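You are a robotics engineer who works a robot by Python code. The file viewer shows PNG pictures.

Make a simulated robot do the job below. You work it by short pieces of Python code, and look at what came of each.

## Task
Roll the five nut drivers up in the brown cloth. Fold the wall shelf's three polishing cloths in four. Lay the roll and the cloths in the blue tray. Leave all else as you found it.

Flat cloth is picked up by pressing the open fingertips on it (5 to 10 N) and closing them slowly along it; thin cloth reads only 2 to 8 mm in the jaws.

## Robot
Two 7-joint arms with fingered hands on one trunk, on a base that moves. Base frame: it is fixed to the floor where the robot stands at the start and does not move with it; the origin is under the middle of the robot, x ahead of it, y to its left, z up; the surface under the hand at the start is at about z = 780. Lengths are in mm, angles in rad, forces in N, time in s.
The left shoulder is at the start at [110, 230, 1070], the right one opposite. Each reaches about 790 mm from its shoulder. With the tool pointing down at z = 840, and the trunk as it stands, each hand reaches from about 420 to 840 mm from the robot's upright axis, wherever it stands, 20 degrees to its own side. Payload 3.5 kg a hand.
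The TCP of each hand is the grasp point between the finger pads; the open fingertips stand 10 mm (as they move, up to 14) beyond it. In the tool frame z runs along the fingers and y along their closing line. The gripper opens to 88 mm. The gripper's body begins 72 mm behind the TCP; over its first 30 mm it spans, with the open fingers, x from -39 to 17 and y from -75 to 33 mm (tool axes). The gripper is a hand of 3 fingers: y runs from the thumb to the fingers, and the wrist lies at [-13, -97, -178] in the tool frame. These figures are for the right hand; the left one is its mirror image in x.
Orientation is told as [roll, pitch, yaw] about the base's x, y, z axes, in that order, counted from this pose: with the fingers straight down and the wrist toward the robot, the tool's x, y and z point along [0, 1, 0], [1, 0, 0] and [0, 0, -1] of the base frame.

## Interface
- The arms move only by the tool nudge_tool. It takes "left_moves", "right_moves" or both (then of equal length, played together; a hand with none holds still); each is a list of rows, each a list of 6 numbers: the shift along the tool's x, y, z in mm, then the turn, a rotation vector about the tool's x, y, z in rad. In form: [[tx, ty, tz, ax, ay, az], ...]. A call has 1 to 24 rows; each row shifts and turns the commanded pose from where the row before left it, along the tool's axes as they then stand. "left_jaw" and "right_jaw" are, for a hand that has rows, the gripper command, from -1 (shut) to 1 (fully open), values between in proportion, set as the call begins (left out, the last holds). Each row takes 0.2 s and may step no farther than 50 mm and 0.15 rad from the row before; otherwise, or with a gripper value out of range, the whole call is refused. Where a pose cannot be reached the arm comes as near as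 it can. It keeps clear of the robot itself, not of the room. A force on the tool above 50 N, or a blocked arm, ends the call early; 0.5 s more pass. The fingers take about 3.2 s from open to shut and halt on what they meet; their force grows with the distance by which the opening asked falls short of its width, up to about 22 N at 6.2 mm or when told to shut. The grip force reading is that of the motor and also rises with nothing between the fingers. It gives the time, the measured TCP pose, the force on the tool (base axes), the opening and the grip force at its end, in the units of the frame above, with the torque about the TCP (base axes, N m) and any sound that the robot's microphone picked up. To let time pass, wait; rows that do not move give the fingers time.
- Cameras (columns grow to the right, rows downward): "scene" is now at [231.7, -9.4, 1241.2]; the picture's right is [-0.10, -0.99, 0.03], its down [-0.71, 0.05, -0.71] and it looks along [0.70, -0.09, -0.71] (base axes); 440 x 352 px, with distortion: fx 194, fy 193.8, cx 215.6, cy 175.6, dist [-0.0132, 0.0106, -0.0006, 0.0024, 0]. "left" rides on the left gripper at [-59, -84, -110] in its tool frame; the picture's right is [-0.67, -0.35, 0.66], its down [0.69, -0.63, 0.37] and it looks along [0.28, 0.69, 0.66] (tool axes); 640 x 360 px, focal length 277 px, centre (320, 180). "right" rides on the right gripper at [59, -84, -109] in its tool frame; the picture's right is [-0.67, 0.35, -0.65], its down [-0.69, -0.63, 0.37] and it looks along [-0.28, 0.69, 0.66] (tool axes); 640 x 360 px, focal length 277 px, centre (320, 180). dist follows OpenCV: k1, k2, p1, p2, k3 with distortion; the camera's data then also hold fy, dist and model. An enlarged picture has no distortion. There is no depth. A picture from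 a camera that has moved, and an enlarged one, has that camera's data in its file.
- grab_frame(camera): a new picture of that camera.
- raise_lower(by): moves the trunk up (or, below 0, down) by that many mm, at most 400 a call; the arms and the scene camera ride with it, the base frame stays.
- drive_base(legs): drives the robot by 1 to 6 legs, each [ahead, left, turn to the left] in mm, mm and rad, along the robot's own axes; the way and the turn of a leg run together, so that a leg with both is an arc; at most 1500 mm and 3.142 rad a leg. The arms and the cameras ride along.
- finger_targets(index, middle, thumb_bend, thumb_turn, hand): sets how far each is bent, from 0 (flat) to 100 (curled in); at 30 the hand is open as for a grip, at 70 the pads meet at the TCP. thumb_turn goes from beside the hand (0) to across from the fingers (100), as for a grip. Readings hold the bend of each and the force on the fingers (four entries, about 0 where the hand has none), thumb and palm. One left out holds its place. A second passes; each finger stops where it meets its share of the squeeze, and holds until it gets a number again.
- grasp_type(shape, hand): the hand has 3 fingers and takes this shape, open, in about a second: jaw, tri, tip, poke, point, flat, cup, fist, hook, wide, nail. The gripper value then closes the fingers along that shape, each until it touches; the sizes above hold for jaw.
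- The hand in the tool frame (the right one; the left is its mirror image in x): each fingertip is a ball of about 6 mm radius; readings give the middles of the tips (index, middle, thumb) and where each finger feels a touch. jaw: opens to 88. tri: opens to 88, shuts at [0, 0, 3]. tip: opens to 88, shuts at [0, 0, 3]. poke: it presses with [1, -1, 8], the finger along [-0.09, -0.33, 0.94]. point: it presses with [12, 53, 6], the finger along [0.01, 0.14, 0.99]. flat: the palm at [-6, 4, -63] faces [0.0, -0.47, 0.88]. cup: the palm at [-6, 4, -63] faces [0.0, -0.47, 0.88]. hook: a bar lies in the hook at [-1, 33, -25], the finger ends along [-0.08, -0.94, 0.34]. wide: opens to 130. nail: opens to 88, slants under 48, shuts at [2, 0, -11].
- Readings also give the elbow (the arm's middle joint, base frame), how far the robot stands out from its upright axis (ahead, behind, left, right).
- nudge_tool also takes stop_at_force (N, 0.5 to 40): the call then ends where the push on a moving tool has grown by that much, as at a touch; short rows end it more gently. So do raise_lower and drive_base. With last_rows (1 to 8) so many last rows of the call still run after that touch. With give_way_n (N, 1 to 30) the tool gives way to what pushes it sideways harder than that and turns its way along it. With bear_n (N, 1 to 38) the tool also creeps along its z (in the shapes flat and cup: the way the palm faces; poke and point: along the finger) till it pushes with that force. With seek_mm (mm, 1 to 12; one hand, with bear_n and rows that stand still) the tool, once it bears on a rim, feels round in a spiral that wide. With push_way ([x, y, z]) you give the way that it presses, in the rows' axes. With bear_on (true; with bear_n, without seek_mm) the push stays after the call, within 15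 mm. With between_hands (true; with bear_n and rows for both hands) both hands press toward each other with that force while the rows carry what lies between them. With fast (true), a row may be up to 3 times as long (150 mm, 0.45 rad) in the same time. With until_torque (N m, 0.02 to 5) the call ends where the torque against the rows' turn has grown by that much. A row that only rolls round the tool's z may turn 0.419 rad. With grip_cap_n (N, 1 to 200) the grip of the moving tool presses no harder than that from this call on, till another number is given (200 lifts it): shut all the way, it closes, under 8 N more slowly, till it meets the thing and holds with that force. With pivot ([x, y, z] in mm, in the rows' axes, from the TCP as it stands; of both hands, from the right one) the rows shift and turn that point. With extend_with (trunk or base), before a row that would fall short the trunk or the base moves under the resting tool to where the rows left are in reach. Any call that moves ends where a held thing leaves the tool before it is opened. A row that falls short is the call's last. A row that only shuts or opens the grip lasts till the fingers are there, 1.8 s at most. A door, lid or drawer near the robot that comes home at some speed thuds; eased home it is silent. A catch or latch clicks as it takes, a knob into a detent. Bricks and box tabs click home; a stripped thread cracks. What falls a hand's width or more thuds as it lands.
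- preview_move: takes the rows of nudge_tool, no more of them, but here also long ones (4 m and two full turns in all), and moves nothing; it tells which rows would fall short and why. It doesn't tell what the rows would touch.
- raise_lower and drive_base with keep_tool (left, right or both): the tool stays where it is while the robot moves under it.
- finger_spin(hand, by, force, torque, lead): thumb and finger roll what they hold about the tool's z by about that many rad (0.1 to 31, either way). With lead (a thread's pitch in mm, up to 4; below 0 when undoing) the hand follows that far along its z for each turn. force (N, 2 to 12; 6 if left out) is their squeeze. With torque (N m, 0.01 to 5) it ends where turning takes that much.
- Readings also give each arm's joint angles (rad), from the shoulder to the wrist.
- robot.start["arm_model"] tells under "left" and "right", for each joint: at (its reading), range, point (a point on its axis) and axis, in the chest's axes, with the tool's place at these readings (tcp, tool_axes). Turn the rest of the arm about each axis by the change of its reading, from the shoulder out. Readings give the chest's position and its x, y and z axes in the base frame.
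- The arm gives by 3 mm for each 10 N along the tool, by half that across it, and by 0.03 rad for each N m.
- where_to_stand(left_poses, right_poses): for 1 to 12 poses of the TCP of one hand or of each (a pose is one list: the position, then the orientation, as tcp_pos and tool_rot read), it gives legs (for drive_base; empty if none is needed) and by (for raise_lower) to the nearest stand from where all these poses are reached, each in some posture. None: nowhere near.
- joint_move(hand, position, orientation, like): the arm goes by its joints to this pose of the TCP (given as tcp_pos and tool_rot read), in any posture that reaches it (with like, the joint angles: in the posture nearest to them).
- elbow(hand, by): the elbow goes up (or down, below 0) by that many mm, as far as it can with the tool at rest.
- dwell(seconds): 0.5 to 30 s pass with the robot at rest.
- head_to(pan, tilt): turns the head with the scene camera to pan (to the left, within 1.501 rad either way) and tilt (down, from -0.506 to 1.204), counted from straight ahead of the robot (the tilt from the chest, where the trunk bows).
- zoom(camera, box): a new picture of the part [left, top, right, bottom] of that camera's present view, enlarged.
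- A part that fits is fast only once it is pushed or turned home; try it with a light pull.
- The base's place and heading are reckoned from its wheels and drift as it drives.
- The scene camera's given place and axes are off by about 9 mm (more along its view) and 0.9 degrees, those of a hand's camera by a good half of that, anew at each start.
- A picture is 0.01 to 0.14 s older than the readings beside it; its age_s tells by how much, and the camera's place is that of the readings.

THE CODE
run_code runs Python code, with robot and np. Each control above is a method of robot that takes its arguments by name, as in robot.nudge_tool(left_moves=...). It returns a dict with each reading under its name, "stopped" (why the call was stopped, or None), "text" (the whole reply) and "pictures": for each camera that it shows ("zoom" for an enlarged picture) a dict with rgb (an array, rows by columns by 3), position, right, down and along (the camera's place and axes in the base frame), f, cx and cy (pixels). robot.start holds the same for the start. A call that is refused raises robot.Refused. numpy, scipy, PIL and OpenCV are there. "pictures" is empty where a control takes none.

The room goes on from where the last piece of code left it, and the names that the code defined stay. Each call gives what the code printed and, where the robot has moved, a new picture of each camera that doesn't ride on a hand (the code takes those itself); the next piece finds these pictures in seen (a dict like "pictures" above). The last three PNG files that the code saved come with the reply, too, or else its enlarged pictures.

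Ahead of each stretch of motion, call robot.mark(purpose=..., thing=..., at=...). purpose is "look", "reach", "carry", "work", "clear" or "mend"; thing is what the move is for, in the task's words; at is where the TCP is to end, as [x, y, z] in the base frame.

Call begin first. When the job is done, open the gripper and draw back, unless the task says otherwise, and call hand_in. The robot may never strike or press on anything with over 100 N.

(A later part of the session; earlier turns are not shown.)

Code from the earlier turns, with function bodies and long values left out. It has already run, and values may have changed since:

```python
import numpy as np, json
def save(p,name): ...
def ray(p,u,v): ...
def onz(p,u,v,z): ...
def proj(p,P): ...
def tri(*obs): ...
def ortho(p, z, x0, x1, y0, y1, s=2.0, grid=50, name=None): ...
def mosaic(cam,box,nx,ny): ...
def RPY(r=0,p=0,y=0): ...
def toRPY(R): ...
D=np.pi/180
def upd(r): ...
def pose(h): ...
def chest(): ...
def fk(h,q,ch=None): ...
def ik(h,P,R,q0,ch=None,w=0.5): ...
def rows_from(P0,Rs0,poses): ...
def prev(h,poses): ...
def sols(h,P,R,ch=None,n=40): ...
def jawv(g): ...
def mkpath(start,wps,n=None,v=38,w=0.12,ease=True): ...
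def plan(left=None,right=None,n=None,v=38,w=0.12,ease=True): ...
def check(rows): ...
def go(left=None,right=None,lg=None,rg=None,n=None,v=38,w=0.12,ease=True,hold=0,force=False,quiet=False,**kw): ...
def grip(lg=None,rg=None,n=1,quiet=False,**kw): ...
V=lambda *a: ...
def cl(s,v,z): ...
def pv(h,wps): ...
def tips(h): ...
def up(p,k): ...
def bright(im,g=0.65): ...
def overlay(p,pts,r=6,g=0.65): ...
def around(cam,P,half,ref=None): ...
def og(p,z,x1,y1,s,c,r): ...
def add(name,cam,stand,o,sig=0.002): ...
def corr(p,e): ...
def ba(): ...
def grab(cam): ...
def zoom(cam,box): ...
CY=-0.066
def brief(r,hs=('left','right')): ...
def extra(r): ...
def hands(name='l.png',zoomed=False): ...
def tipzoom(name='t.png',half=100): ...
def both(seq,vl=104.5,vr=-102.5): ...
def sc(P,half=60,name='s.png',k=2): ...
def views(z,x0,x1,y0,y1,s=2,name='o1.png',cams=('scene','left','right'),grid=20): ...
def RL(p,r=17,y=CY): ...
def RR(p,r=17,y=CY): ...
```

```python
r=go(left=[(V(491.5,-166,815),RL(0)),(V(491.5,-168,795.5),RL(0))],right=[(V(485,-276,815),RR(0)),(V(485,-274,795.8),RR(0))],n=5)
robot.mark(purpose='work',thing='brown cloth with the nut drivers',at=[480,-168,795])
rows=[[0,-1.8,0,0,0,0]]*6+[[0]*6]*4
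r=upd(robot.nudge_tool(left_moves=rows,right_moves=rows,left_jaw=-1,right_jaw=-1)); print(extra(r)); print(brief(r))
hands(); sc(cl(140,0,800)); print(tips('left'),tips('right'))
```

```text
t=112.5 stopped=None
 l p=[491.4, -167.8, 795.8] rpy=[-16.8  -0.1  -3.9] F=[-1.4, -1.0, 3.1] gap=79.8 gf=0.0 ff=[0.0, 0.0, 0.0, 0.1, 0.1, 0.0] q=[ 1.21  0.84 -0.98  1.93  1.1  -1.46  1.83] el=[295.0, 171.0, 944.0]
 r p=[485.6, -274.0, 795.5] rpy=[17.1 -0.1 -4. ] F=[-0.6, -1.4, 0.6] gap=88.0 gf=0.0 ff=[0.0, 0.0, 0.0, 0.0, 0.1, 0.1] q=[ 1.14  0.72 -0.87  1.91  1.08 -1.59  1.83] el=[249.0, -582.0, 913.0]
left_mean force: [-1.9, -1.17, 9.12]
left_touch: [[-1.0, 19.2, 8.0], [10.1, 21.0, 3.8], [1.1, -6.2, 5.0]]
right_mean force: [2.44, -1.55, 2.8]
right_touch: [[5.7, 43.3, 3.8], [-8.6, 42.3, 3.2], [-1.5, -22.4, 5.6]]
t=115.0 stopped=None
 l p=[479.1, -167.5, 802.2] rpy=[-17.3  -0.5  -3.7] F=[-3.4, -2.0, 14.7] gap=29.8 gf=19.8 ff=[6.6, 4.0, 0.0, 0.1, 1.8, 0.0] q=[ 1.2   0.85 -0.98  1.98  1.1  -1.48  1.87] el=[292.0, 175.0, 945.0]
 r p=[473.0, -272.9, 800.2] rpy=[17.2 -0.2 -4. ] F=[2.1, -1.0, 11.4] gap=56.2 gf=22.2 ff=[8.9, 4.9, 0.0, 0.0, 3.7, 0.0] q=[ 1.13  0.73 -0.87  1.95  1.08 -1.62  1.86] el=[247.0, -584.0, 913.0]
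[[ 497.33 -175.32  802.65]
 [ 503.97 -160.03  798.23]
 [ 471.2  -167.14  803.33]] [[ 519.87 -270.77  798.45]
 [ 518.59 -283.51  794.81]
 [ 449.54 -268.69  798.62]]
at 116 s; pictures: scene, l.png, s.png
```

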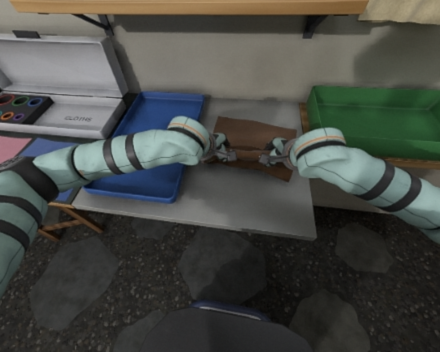

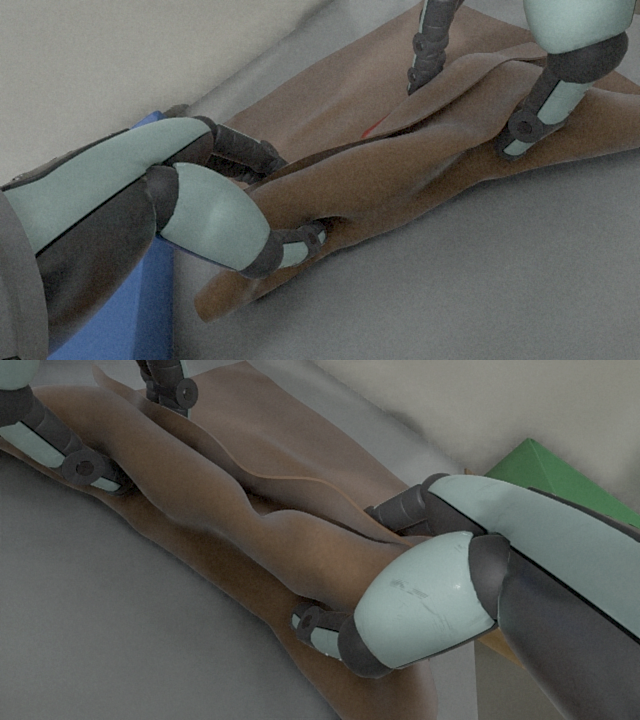

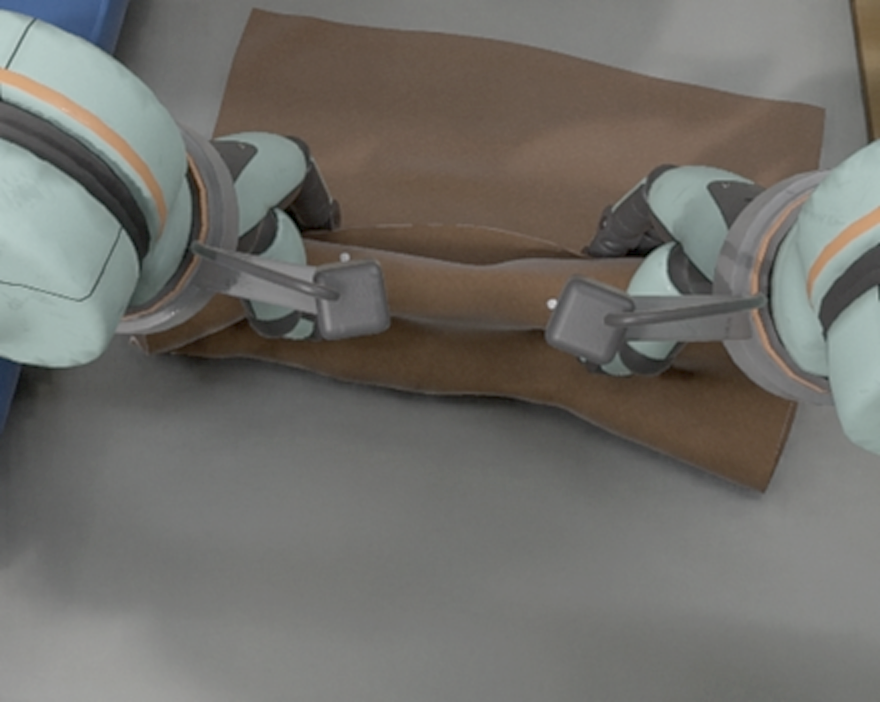

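```python
robot.mark(purpose='clear',thing='brown cloth with the nut drivers',at=[520,-140,850])
r=go(left=[(V(484,-167.5,803),RL(0))],right=[(V(480,-273,801),RR(0))],lg=58,rg=76,n=4,hold=2,quiet=True)
r=go(left=[(V(488,-165,840),RL(0)),(V(540,-120,865),RL(0,4))],right=[(V(484,-276,840),RR(0)),(V(530,-330,865),RR(0,4))],v=25)
hands(); sc(cl(190,0,800),65); views(795,400,720,-400,-60,s=1.5)
```

```text
>> left_mean force: [-2.19, -0.04, 2.16]
right_mean force: [1.36, -1.53, 0.57]
t=120.5 stopped=None
 l p=[539.8, -119.8, 865.4] rpy=[-4.1 -0.2 -3.8] F=[-1.9, -0.7, 1.6] gap=58.0 gf=0.1 ff=[0.1, 0.1, 0.0, 0.0, 0.0, 0.1] q=[ 1.42  0.9  -0.96  1.81  1.37 -1.68  1.69] el=[315.0, 168.0, 1004.0]
 r p=[529.8, -329.7, 864.7] rpy=[ 4.1  0.1 -4. ] F=[-0.2, -1.4, 1.3] gap=77.1 gf=0.1 ff=[0.0, 0.1, 0.0, 0.1, 0.0, 0.0] q=[ 1.35  0.79 -0.84  1.78  1.34 -1.81  1.7 ] el=[276.0, -583.0, 975.9]
at 120 s; pictures: scene, l.png, s.png, o1.png
```

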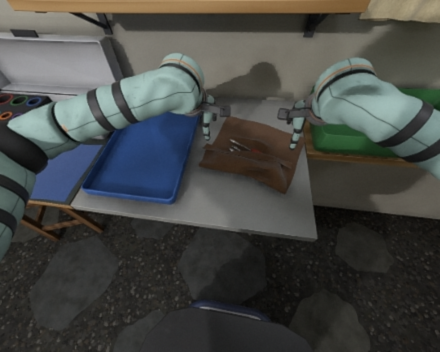

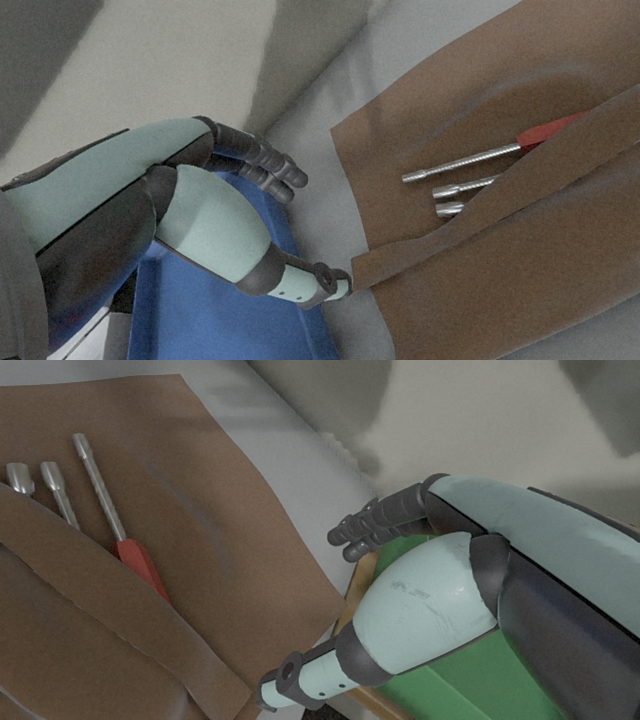

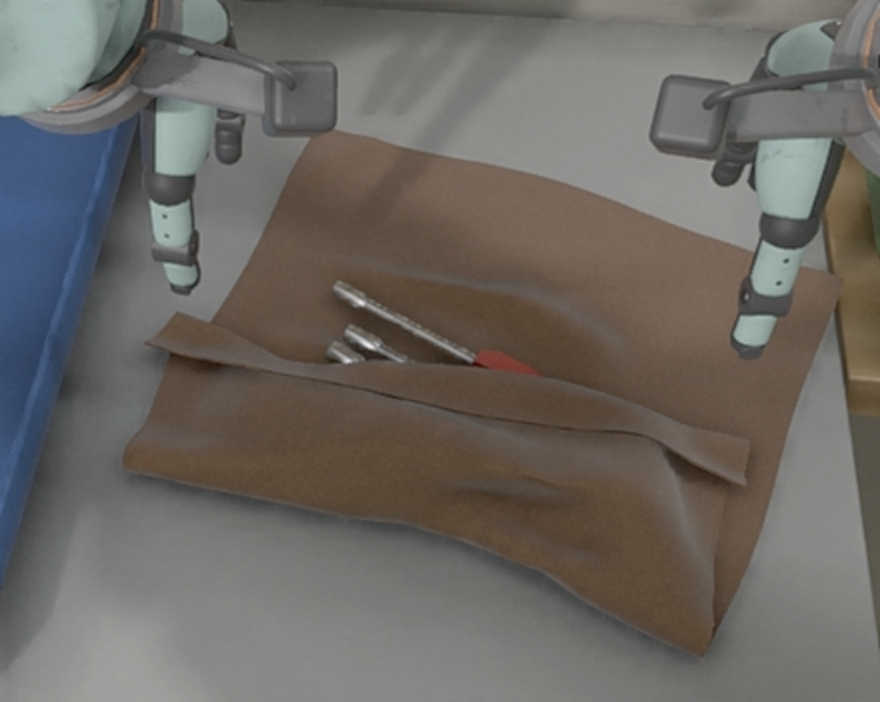

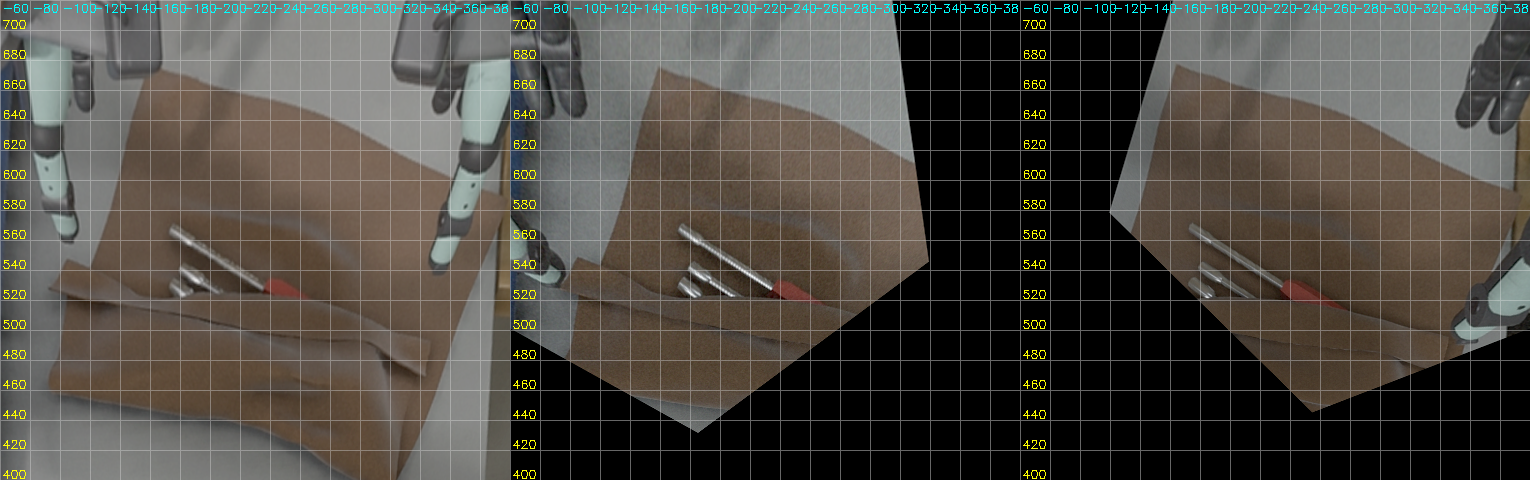

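```python
a=around('left',V(535,-100,795),80); b=around('right',V(485,-335,795),80)
a2=around('left',V(530,-190,795),110); b2=around('right',V(520,-220,795),110)
save(bright(np.vstack([np.hstack([a['rgb'],b['rgb']]),np.hstack([a2['rgb'],b2['rgb']])])),'a.png')
s1=up(around('scene',V(510,-130,795),37),2); s2=up(around('scene',V(470,-310,795),37),2)
save(bright(np.hstack([s1['rgb'],s2['rgb']]),0.55),'b.png')
```

```text
at 120 s; pictures: a.png, b.png
```

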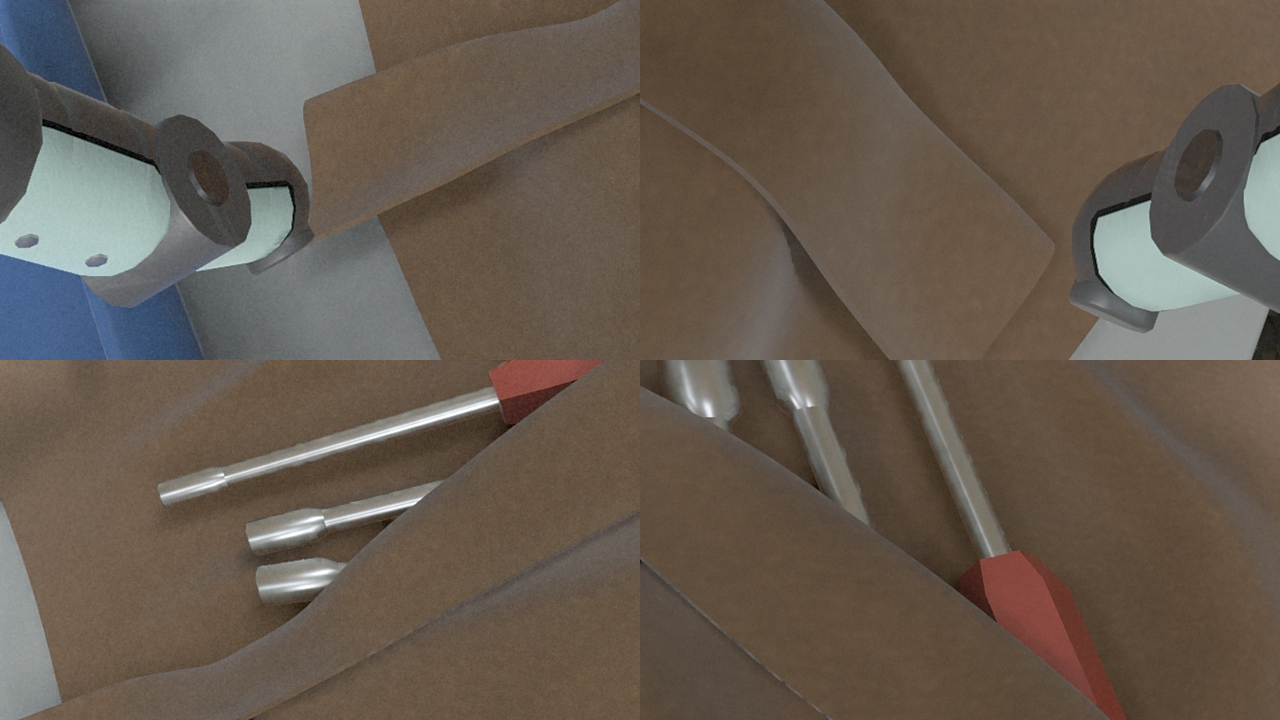

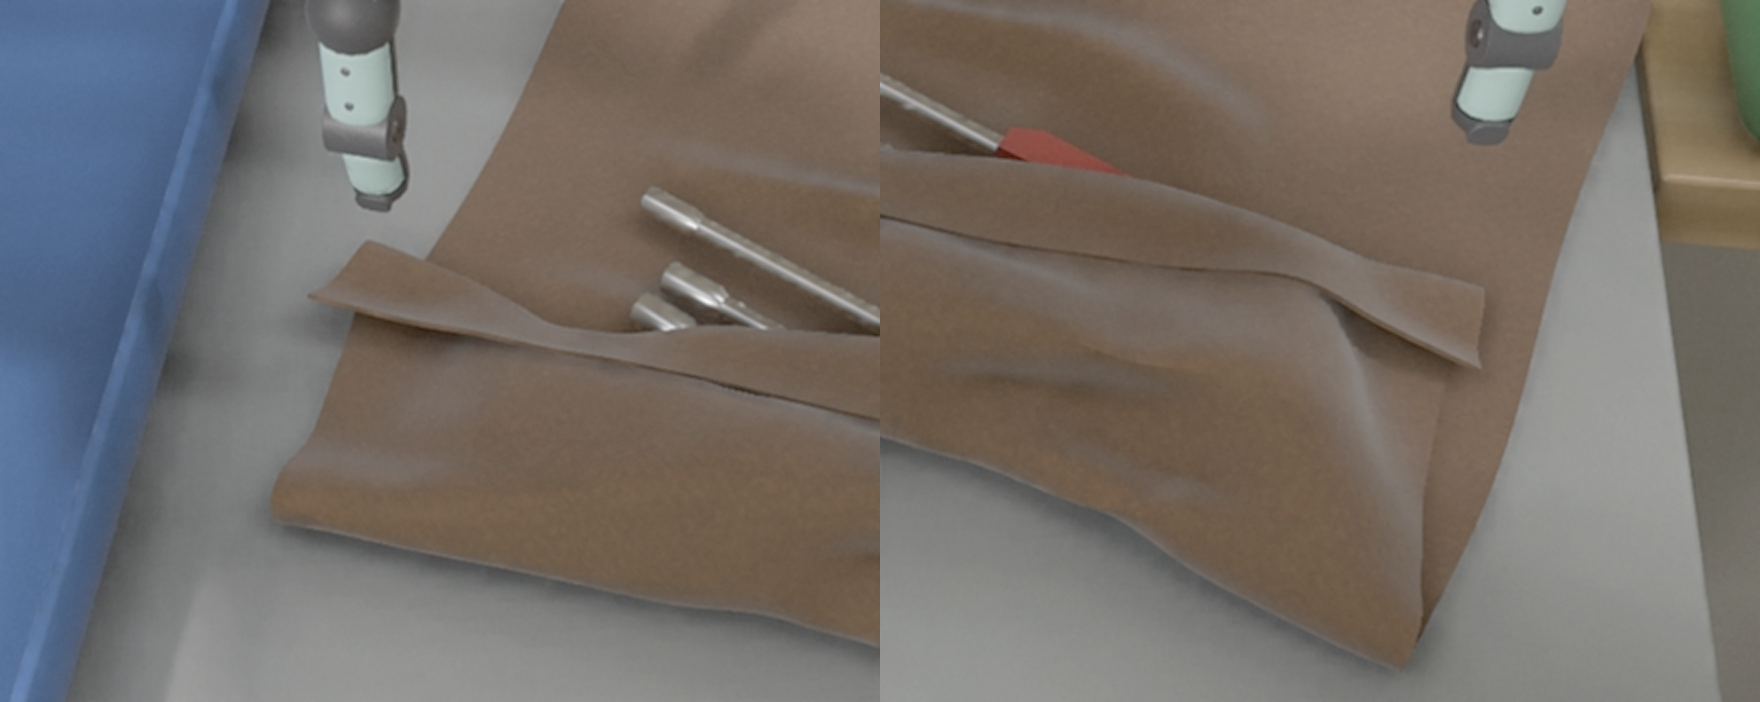

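```python
print('L free',tri((s1,308,295),(a,313,243))); print('L crest',tri((s1,367,241),(a,305,102)))
Xc,e=tri((s2,604,289),(b,414,245)); print('R crest',Xc,e)
for z in(790,795,800,805,810): P=onz(s2,601,367,z); print(z,P,np.linalg.norm(P-Xc))
print('red tip',tri((s1,648,197),(a2,160,133)), 'yel',tri((s1,670,274),(a2,248,179)),'org',tri((s1,638,308),(a2,258,224)),'red front',tri((s2,122,148),(a2,497,40),(b2,355,196)))
# free edge points: intersect scene rays with the epipolar match on the drawn edge in the hand view
def edge_match(p1,u,v,p2,poly):
    o,d=ray(p1,u,v); best=None
    poly=np.array(poly,float); pp=np.vstack([np.linspace(poly[i],poly[i+1],60) for i in range(len(poly)-1)])
    for z in np.arange(780,850,0.25):
        P=o+d*(z-o[2])/d[2]; e=np.linalg.norm(pp-proj(p2,P),axis=1).min()
        if best is None or e<best[0]: best=(e,P)
    return best
for uv in((360,314),(420,331),(480,340),(600,358)): print(edge_match(s1,*uv,a,[(313,243),(380,215),(470,170),(560,125),(640,93)]))
for uv in((560,350),(520,330),(470,303),(420,280)): print(edge_match(s2,*uv,b,[(0,103),(90,160),(145,228),(195,315),(225,358)]))
views(783,360,720,-420,-60,s=2.4,cams=('scene',))
```

```text
L free (array([527.55, -92.54, 795.03]), [0.4, 0.4])
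L crest (array([ 551.17, -103.74,  790.56]), [0.0, 0.0])
R crest [ 496.81 -348.58  788.9 ] [0.9, 0.9]
790 [ 473.49 -345.89  790.  ] 23.498415646768226
795 [ 469.77 -344.06  795.  ] 28.090879026666727
800 [ 466.04 -342.23  800.  ] 33.32406559022941
805 [ 462.31 -340.4   805.  ] 38.94050753163787
810 [ 458.58 -338.57  810.  ] 44.79628134755978
red tip (array([ 573.17, -174.05,  788.54]), [0.5, 0.5]) yel (array([ 545.14, -180.76,  790.27]), [0.9, 0.9]) org (array([ 536.4 , -174.04,  787.01]), [0.1, 0.1]) red front (array([ 528.92, -235.54,  793.71]), [1.4, 0.8, 1.2])
(np.float64(0.4458982381961897), array([ 523.94, -105.65,  793.5 ]))
(np.float64(0.664824715024183), array([ 520.76, -120.97,  792.  ]))
(np.float64(0.575650306588173), array([ 515.48, -136.58,  796.  ]))
(np.float64(88.3123139740322), array([ 512.68, -166.17,  795.  ]))
(np.float64(58.63396947850929), array([ 473.32, -335.18,  795.75]))
(np.float64(0.6057462664423016), array([ 472.6 , -324.34,  803.25]))
(np.float64(0.771578488582462), array([ 477.09, -313.01,  806.25]))
(np.float64(0.6851365528716673), array([ 481.47, -301.91,  808.  ]))
at 120 s; pictures: o1.png
```

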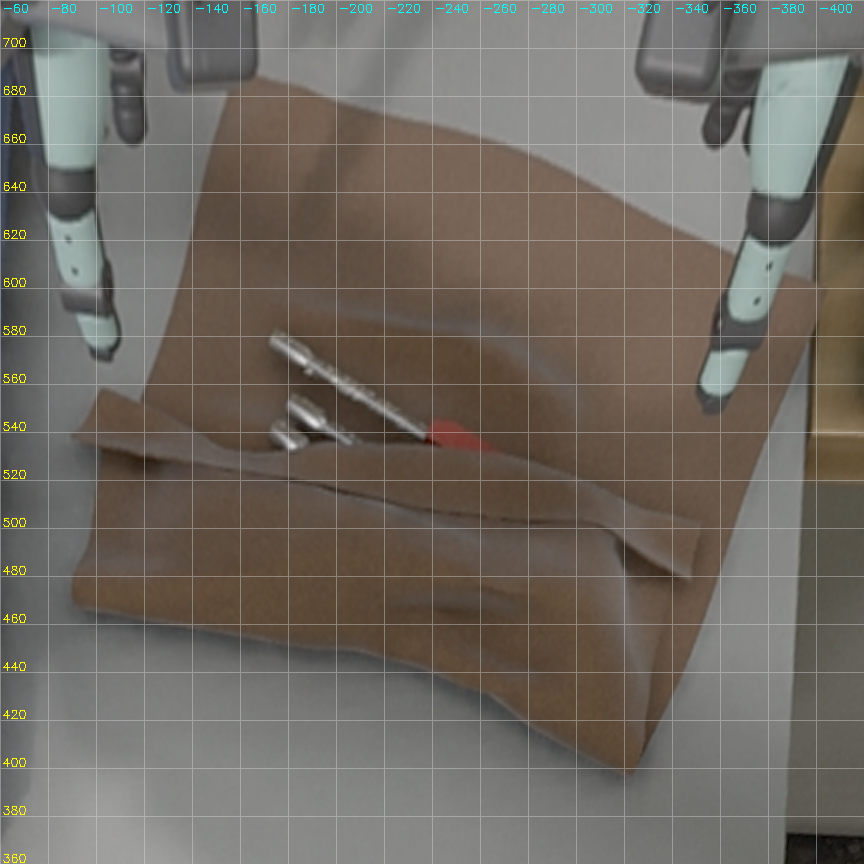

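```python
robot.mark(purpose='mend',thing='brown cloth',at=[535,-110,803])
RLh=RPY(0,-20*D,-14*D); RRh=RPY(0,-20*D,-10*D)
r=go(left=[(V(531,-109,830),RLh),(V(532,-109,803),RLh)],right=[(V(480,-337,832),RRh),(V(481,-337,804.5),RRh)],lg=38,rg=38,n=10)
print(tips('left'),tips('right'))
hands(); tipzoom();
```

```text
t=122.8 stopped=None
 l p=[532.0, -109.2, 802.7] rpy=[  0.2 -20.2 -14.2] F=[-1.6, -0.6, 2.9] gap=36.3 gf=0.0 ff=[0.1, 0.0, 0.1, 0.0, 0.0, 0.1] q=[ 1.13  0.95 -1.    2.    0.66 -1.34  1.6 ] el=[272.0, 205.0, 942.0]
 r p=[480.6, -337.4, 804.5] rpy=[ -0.1 -20.1  -9.6] F=[1.1, -2.2, 2.6] gap=37.6 gf=0.2 ff=[0.0, 0.1, 0.1, 0.1, 0.0, 0.1] q=[ 1.15  0.81 -1.05  2.1   0.79 -1.96  2.11] el=[243.0, -599.0, 922.9]
[[ 554.91 -119.84  807.35]
 [ 558.29 -106.57  809.32]
 [ 509.88 -104.42  791.49]] [[ 506.1  -336.25  810.53]
 [ 503.23 -350.27  810.39]
 [ 458.55 -334.17  793.79]]
at 123 s; pictures: scene, l.png, t.png
```

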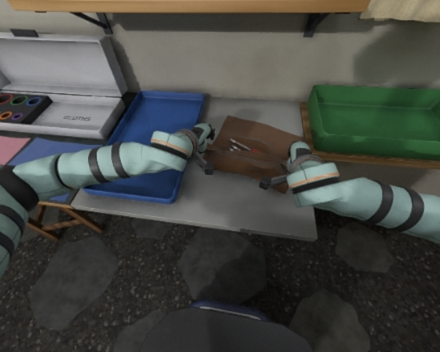

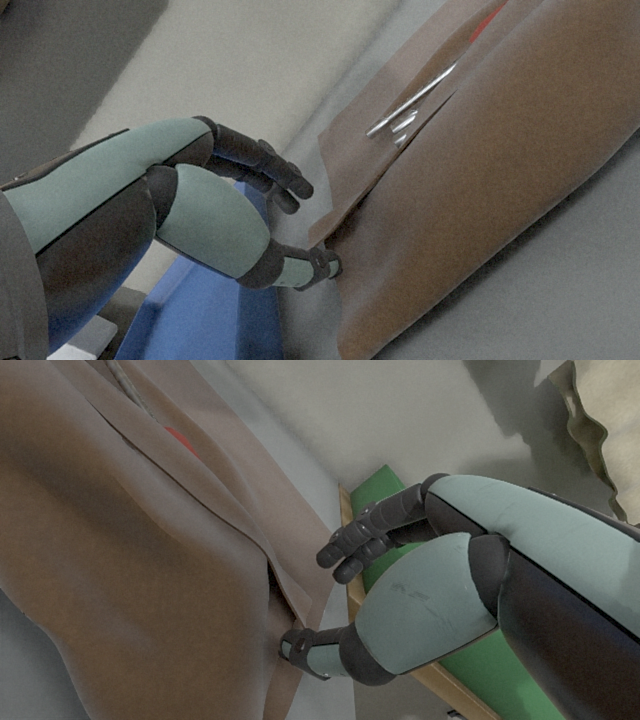

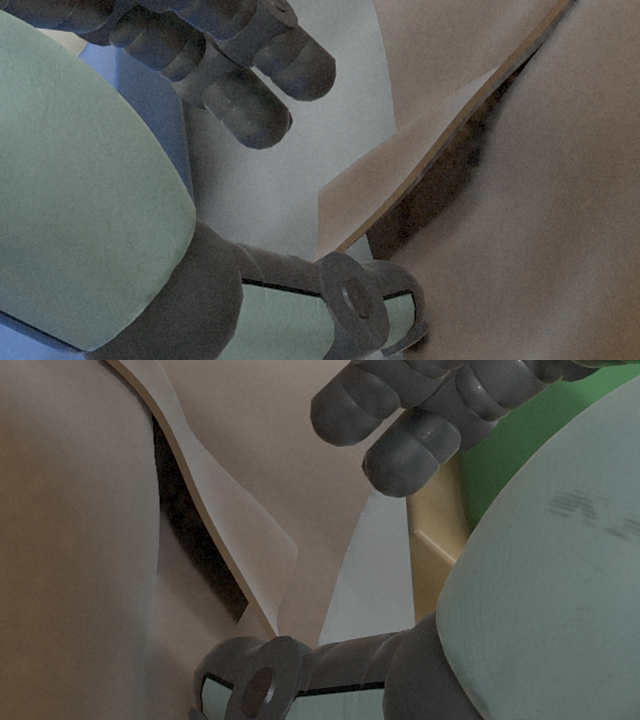

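```python
r=go(left=[(V(541,-114,801.5),RLh)],right=[(V(490,-337.5,802.5),RRh)],n=3,ease=False,quiet=True)
r=grip(lg=0,rg=0)
hands(); tipzoom();
```

```text
>> left_mean force: [-2.04, 0.32, 2.21]
right_mean force: [1.49, -1.59, 2.85]
t=126.4 stopped=None
 l p=[541.2, -113.9, 801.4] rpy=[  0.  -19.7 -13.8] F=[-2.0, 0.0, 2.2] gap=0.0 gf=21.8 ff=[0.0, 0.0, 0.1, 0.1, 0.1, 0.0] q=[ 1.14  0.92 -1.    1.95  0.68 -1.33  1.59] el=[277.0, 198.0, 942.0]
 r p=[490.2, -337.0, 802.6] rpy=[ -0.1 -20.1 -10.1] F=[1.6, -1.2, 2.9] gap=0.0 gf=22.4 ff=[0.0, 0.0, 0.0, 0.1, 0.0, 0.0] q=[ 1.16  0.79 -1.06  2.06  0.78 -1.93  2.09] el=[246.0, -596.0, 924.0]
at 126 s; pictures: scene, l.png, t.png
```

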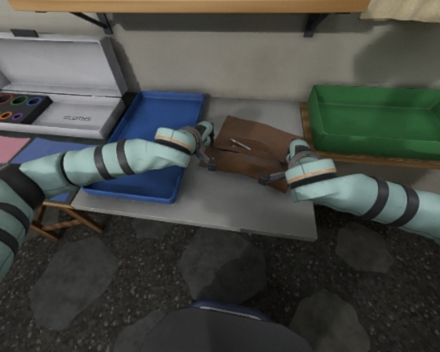

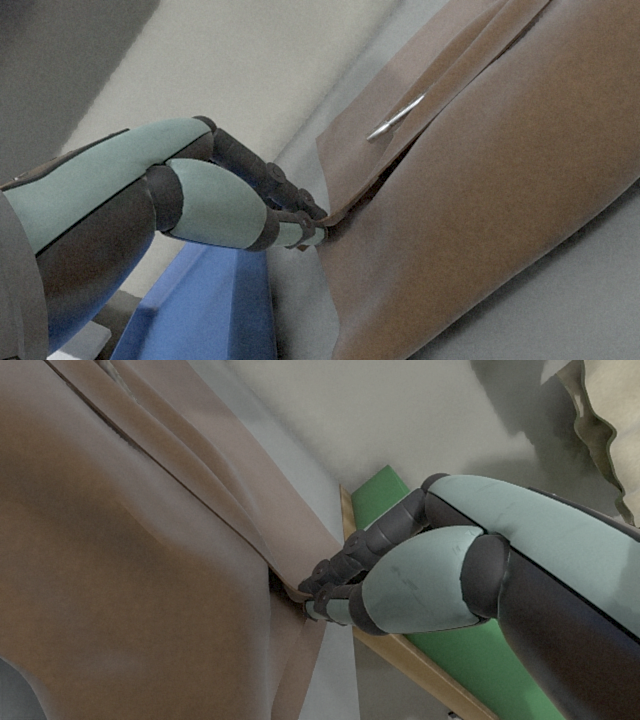

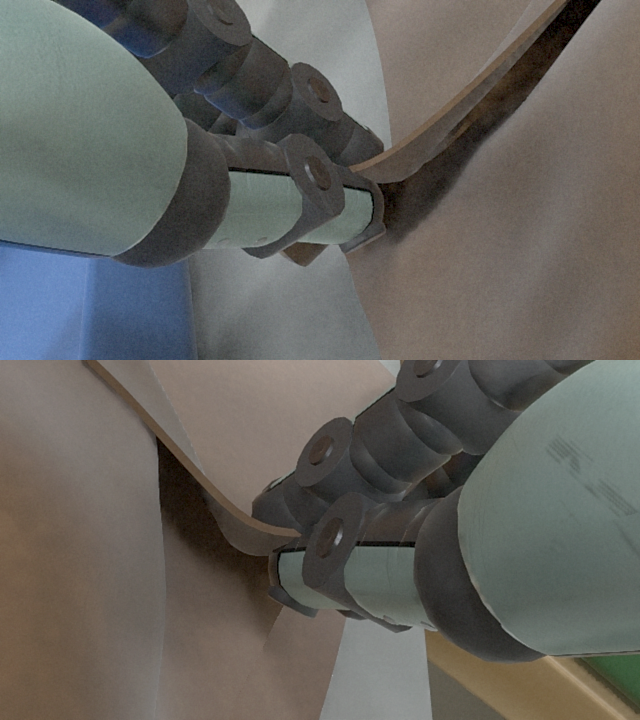

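```python
robot.mark(purpose='mend',thing='brown cloth',at=[440,-102,882])
Ra=RPY(0,-5*D,-9*D)
r=go(left=[(V(528,-112,845),RPY(0,-14*D,-12*D)),(V(485,-106,875),RPY(0,-8*D,-10*D)),(V(440,-102,880),Ra)],right=[(V(480,-337,850),RPY(0,-14*D,-10*D)),(V(442,-333,882),RPY(0,-8*D,-9*D)),(V(402,-329,886),Ra)],v=16)
hands(); sc(cl(160,0,800),65); views(792,380,700,-420,-60,s=1.5)
```

```text
t=129.1 stopped=None
 l p=[439.5, -102.0, 879.6] rpy=[ 0.1 -4.9 -9.2] F=[-0.7, -1.3, 0.5] gap=0.0 gf=22.1 ff=[0.1, 0.0, 0.0, 0.1, 0.0, 0.1] q=[ 1.37  1.06 -0.96  2.28  1.4  -1.87  1.94] el=[290.0, 211.0, 1016.0]
 r p=[402.8, -330.3, 885.9] rpy=[ 0.  -5.1 -9.2] F=[1.8, -0.5, 1.2] gap=0.0 gf=22.3 ff=[0.0, 0.0, 0.0, 0.0, 0.0, 0.0] q=[ 1.39  0.9  -0.95  2.32  1.64 -2.37  2.46] el=[267.0, -606.0, 998.0]
at 131 s; pictures: scene, l.png, s.png, o1.png
```

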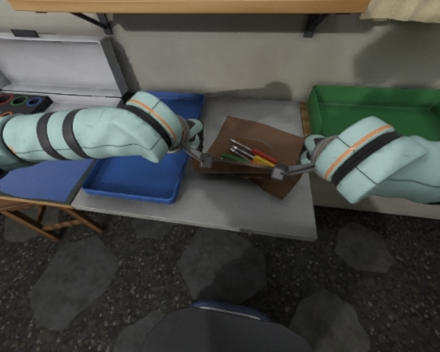

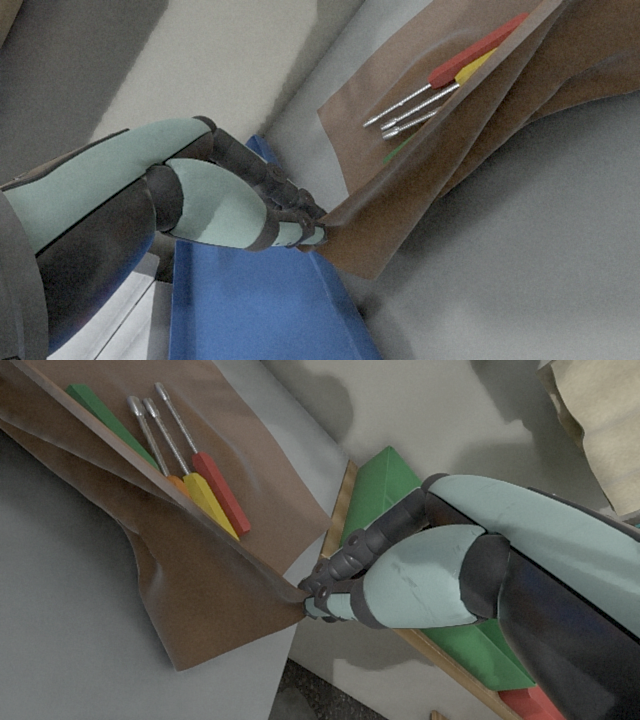

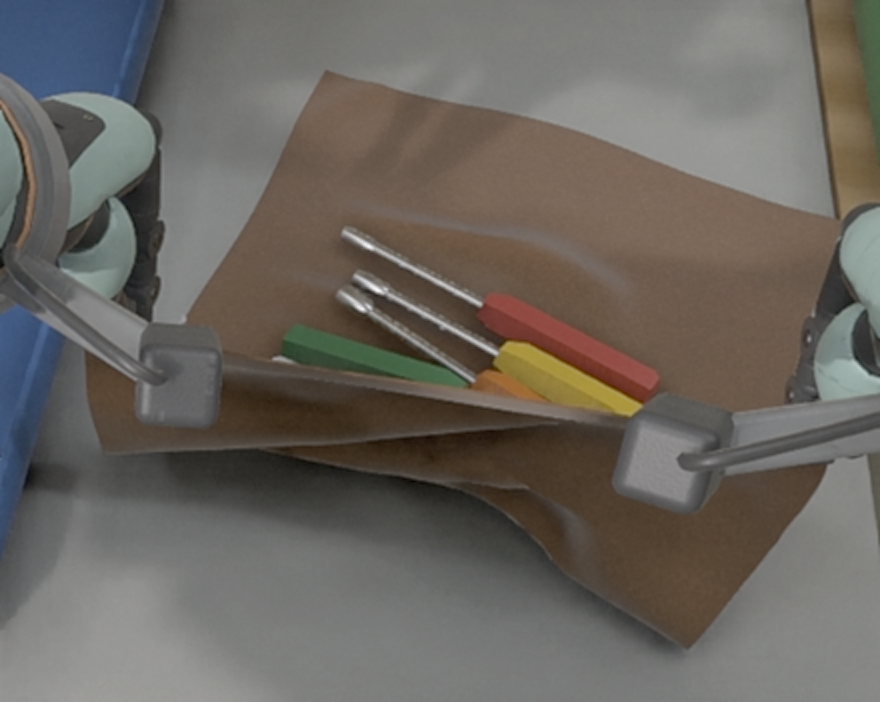

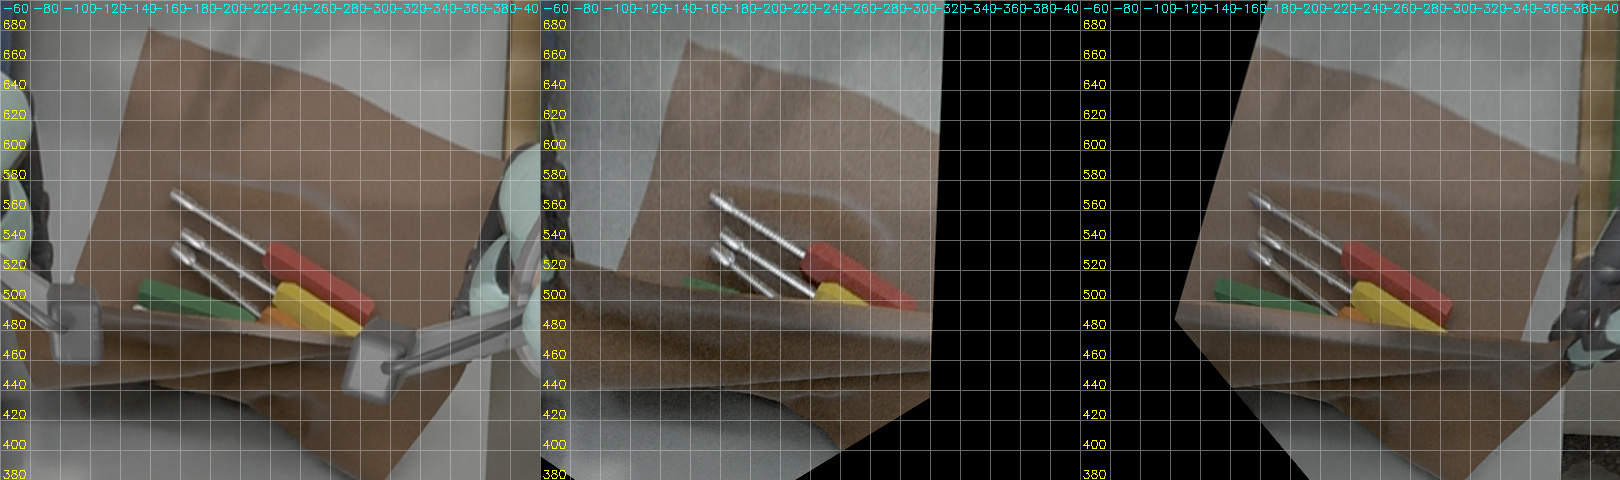

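```python
def line(c,yaw,z,half=115,p=0,dy=0):
    n=V(-np.sin(yaw*D),np.cos(yaw*D),0); c=V(c[0],c[1],z); R_=RPY(0,p*D,(yaw+dy)*D)
    return (c+half*n,R_),(c-half*n,R_)
def go2(seq,**kw): return go(left=[s[0] for s in seq],right=[s[1] for s in seq],**kw)
r=go2([line((455,-218),-14,915,p=2),line((478,-222),-16,958,p=10)],v=14)
hands(); sc(cl(160,0,800),65); views(792,380,700,-420,-60,s=1.5)
```

```text
t=133.4 stopped=None
 l p=[510.2, -111.2, 958.5] rpy=[  0.   10.  -15.7] F=[-2.2, -2.0, -0.6] gap=0.0 gf=22.0 ff=[0.0, 0.0, 0.0, 0.0, 0.0, 0.0] q=[ 1.64  0.96 -0.92  1.74  1.87 -1.9   1.49] el=[321.0, 164.0, 1070.0]
 r p=[446.8, -332.0, 957.9] rpy=[  0.1   9.9 -15.8] F=[1.1, -0.7, 0.4] gap=0.0 gf=22.3 ff=[0.0, 0.1, 0.0, 0.1, 0.1, 0.0] q=[ 1.64  0.9  -0.89  1.93  2.07 -2.36  2.36] el=[286.0, -585.0, 1065.0]
at 133 s; pictures: scene, l.png, s.png, o1.png
```

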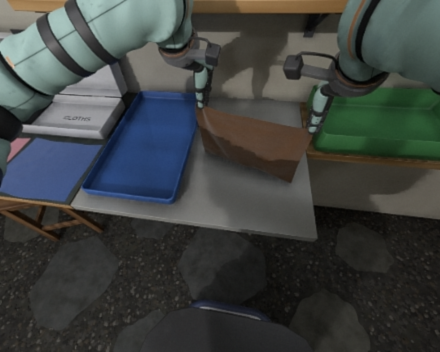

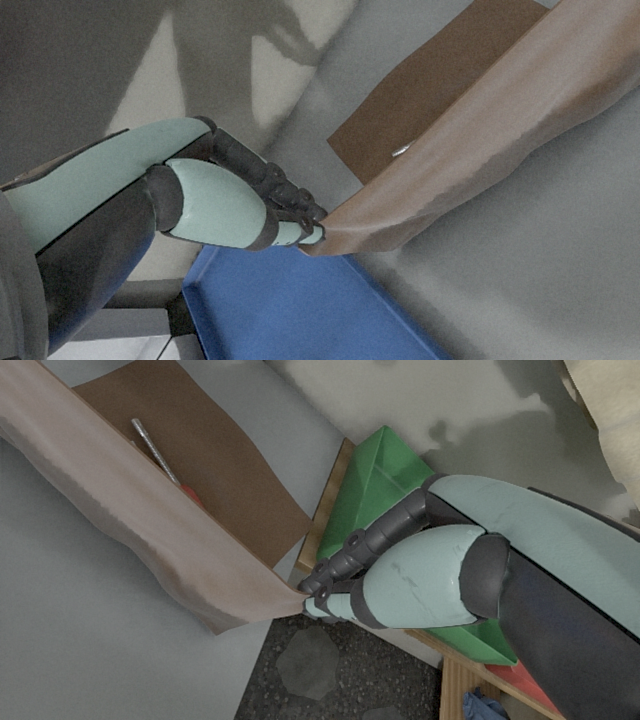

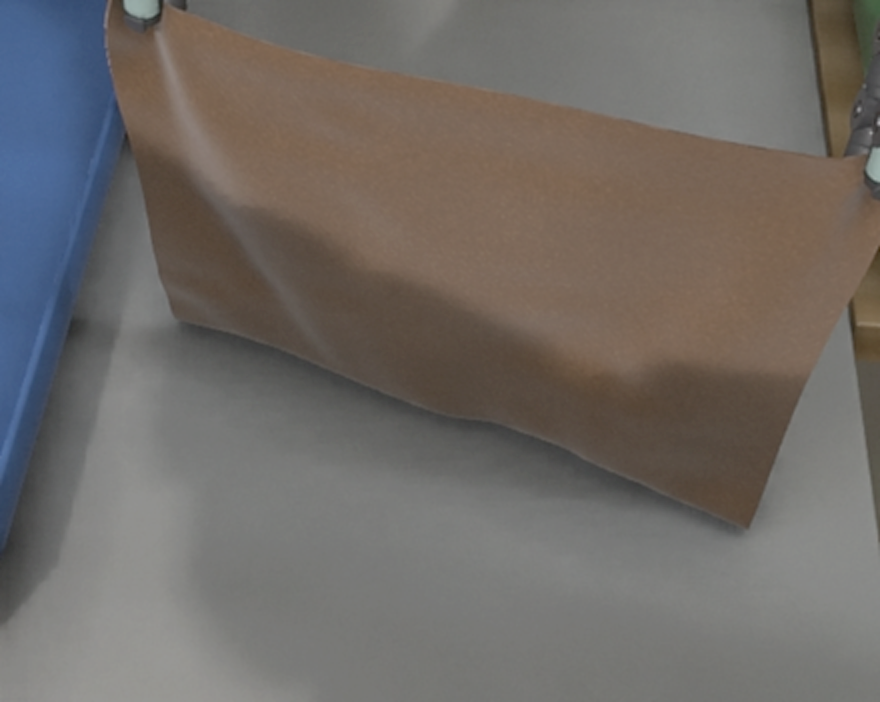

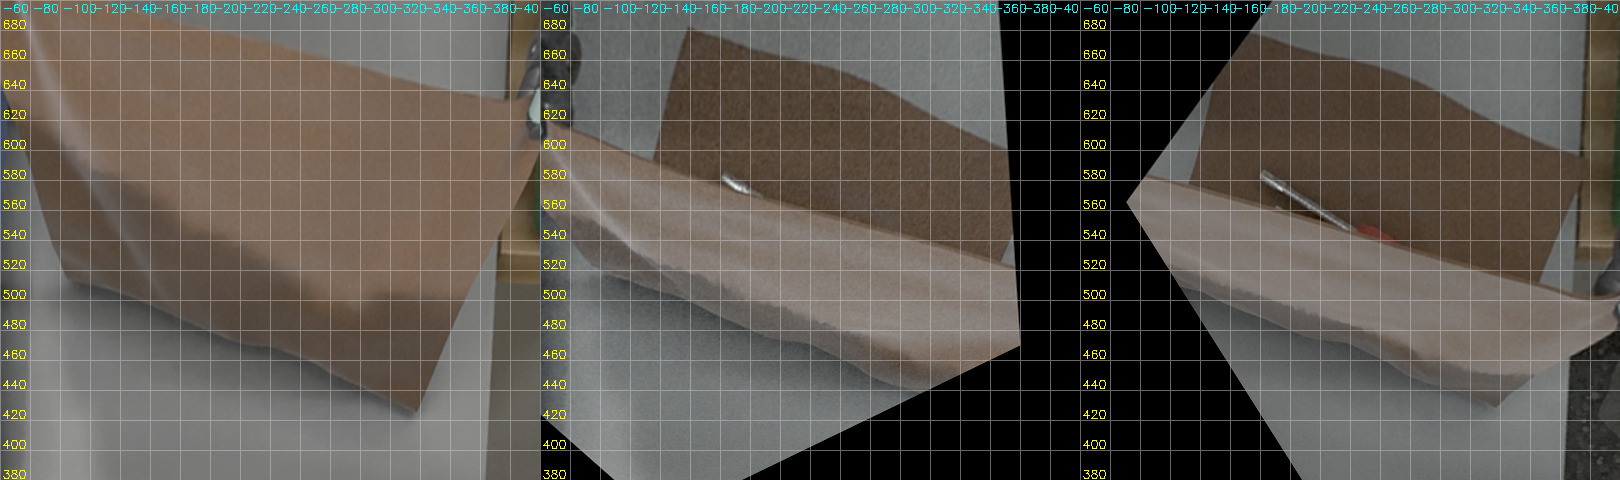

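```python
r=go2([line((410,-205),-14,925,p=12),line((335,-205),-9,850,p=15),line((280,-218),-3,803,p=18)],v=20)
sc(cl(130,0,800),80); views(790,260,700,-420,-60,s=2.2,cams=('scene',))
```

```text
t=137.1 stopped=None
 l p=[286.6, -103.0, 802.6] rpy=[-0.2 17.8 -3.3] F=[-0.9, -2.7, 0.9] gap=0.0 gf=22.1 ff=[0.1, 0.0, 0.1, 0.0, 0.0, 0.0] q=[ 1.45  1.02 -1.28  2.52  1.68 -1.97  2.46] el=[302.0, 194.0, 1020.0]
 r p=[272.7, -332.8, 803.5] rpy=[ 0.3 18.2 -3. ] F=[1.2, -0.1, -0.9] gap=0.0 gf=22.1 ff=[0.0, 0.0, 0.0, 0.1, 0.1, 0.0] q=[ 1.2   0.94 -1.01  2.52  1.8  -2.26  2.49] el=[237.0, -628.0, 958.0]
at 137 s; pictures: scene, s.png, o1.png
```

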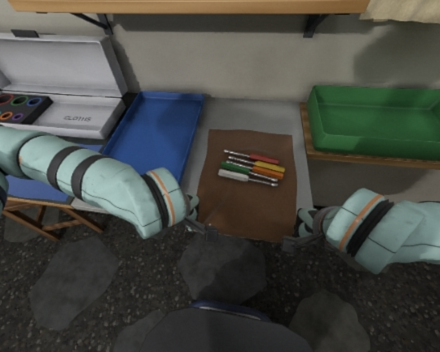

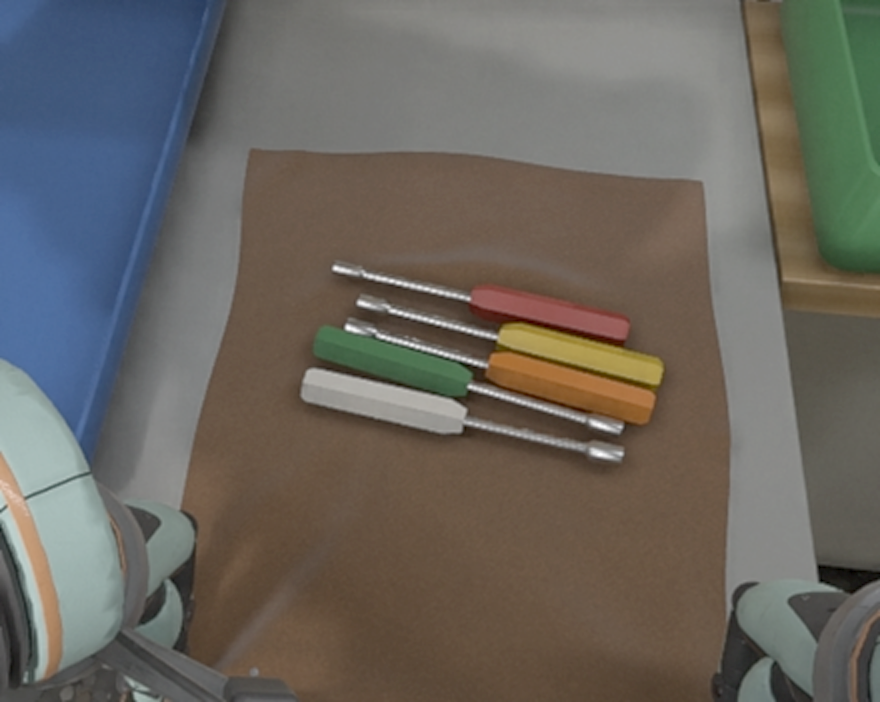

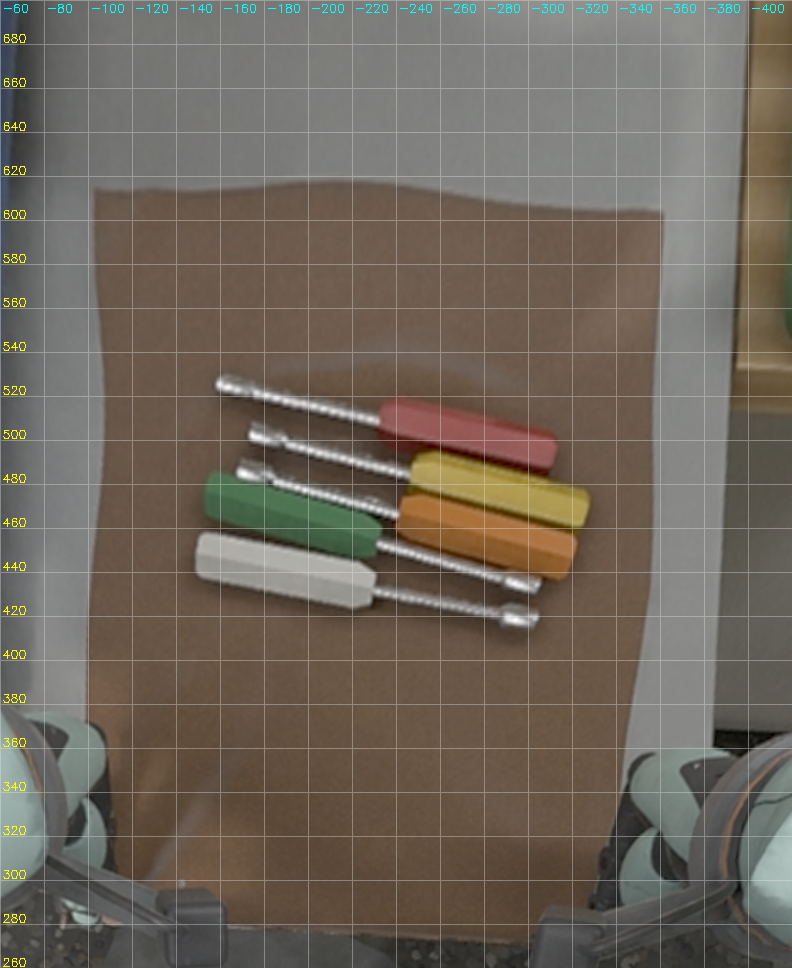

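```python
robot.mark(purpose='clear',thing='brown cloth',at=[300,-110,850])
r=go2([line((283,-218),-3,797,p=18)],n=1,quiet=True)
r=grip(lg=34,rg=20,quiet=True)
robot.mark(purpose='mend',thing='grey nut driver',at=[412,-202,795])
Rg=RPY(0,0,-9*D)
r=go(left=[(V(292,-105,835),RPY(0,16*D,-3*D)),(V(380,-170,850),RPY(0,5*D,-7*D)),(V(426,-204,828),Rg)],right=[(V(280,-338,835),RPY(0,16*D,-3*D)),(V(370,-390,865),RPY(0,5*D,-3*D)),(V(430,-420,880),RPY(0,0,-3*D))],v=28)
hands(); views(792,380,560,-380,-100,s=3,cams=('left','right'))
```

```text
>> left_mean force: [-1.33, -1.85, 2.32]
right_mean force: [0.02, -1.42, 0.61]
PREVIEW: right hand would fall short: row 3 (row 3: joint 4, 6 at its end (1 is at the shoulder); short by 15.0 mm and 0.035 rad; another posture of the arm reaches the last pose; with extend_with the robot looks for a place from which the rows are in reach)
left fingertips at the last pose, as now bent (base frame): [[449.0, -213.0, 822.0], [451.0, -199.0, 823.0], [403.0, -201.0, 823.0]]
right fingertips at the last pose, as now bent (base frame): [[446.0, -416.0, 877.0], [445.0, -430.0, 877.0], [413.0, -419.0, 878.0]]
Traceback (most recent call last):
  File "code52", line 7, in <module>
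    r=go(left=[(V(292,-105,835),RPY(0,16*D,-3*D)),(V(380,-170,850),RPY(0,5*D,-7*D)),(V(426,-204,828),Rg)],right=[(V(280,-338,835),RPY(0,16*D,-3*D)),(V(370,-390,865),RPY(0,5*D,-3*D)),(V(430,-420,880),RPY(0,0,-3*D))],v=28)
  File "code10", line 47, in go
    if not force: raise RuntimeError('not in reach')
                  ^^^^^^^^^^^^^^^^^^^^^^^^^^^^^^^^^^
RuntimeError: not in reach
at 140 s; pictures: scene
```

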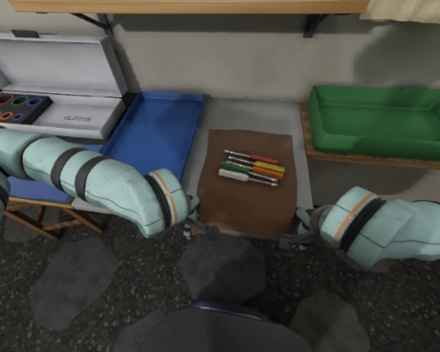

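```python
r=go(left=[(V(300,-106,830),RPY(0,18*D,-3*D)),(V(380,-170,850),RPY(0,5*D,-7*D)),(V(426,-204,828),Rg)],right=[(V(292,-335,828),RPY(0,22*D,-3*D)),(V(390,-365,860),RPY(0,12*D,-3*D)),(V(480,-385,870),RPY(0,0,-3*D))],v=28)
hands(); views(792,380,560,-380,-100,s=3,cams=('left','right'))
```

```text
t=143.1 stopped=None
 l p=[426.1, -204.4, 826.5] rpy=[ 0.   0.6 -9. ] F=[-1.9, -0.7, 1.6] gap=33.1 gf=0.2 ff=[0.1, 0.0, 0.0, 0.0, 0.0, 0.1] q=[ 1.52  0.72 -1.21  2.06  1.39 -1.93  2.14] el=[336.0, 111.0, 1001.0]
 r p=[479.6, -385.0, 869.7] rpy=[-0.1 -0.2 -2.6] F=[1.4, -2.6, -0.1] gap=22.8 gf=0.0 ff=[0.0, 0.0, 0.1, 0.1, 0.0, 0.0] q=[ 1.15  0.88 -0.62  2.02  1.43 -2.05  1.71] el=[238.0, -621.0, 946.0]
at 143 s; pictures: scene, l.png, o1.png
```

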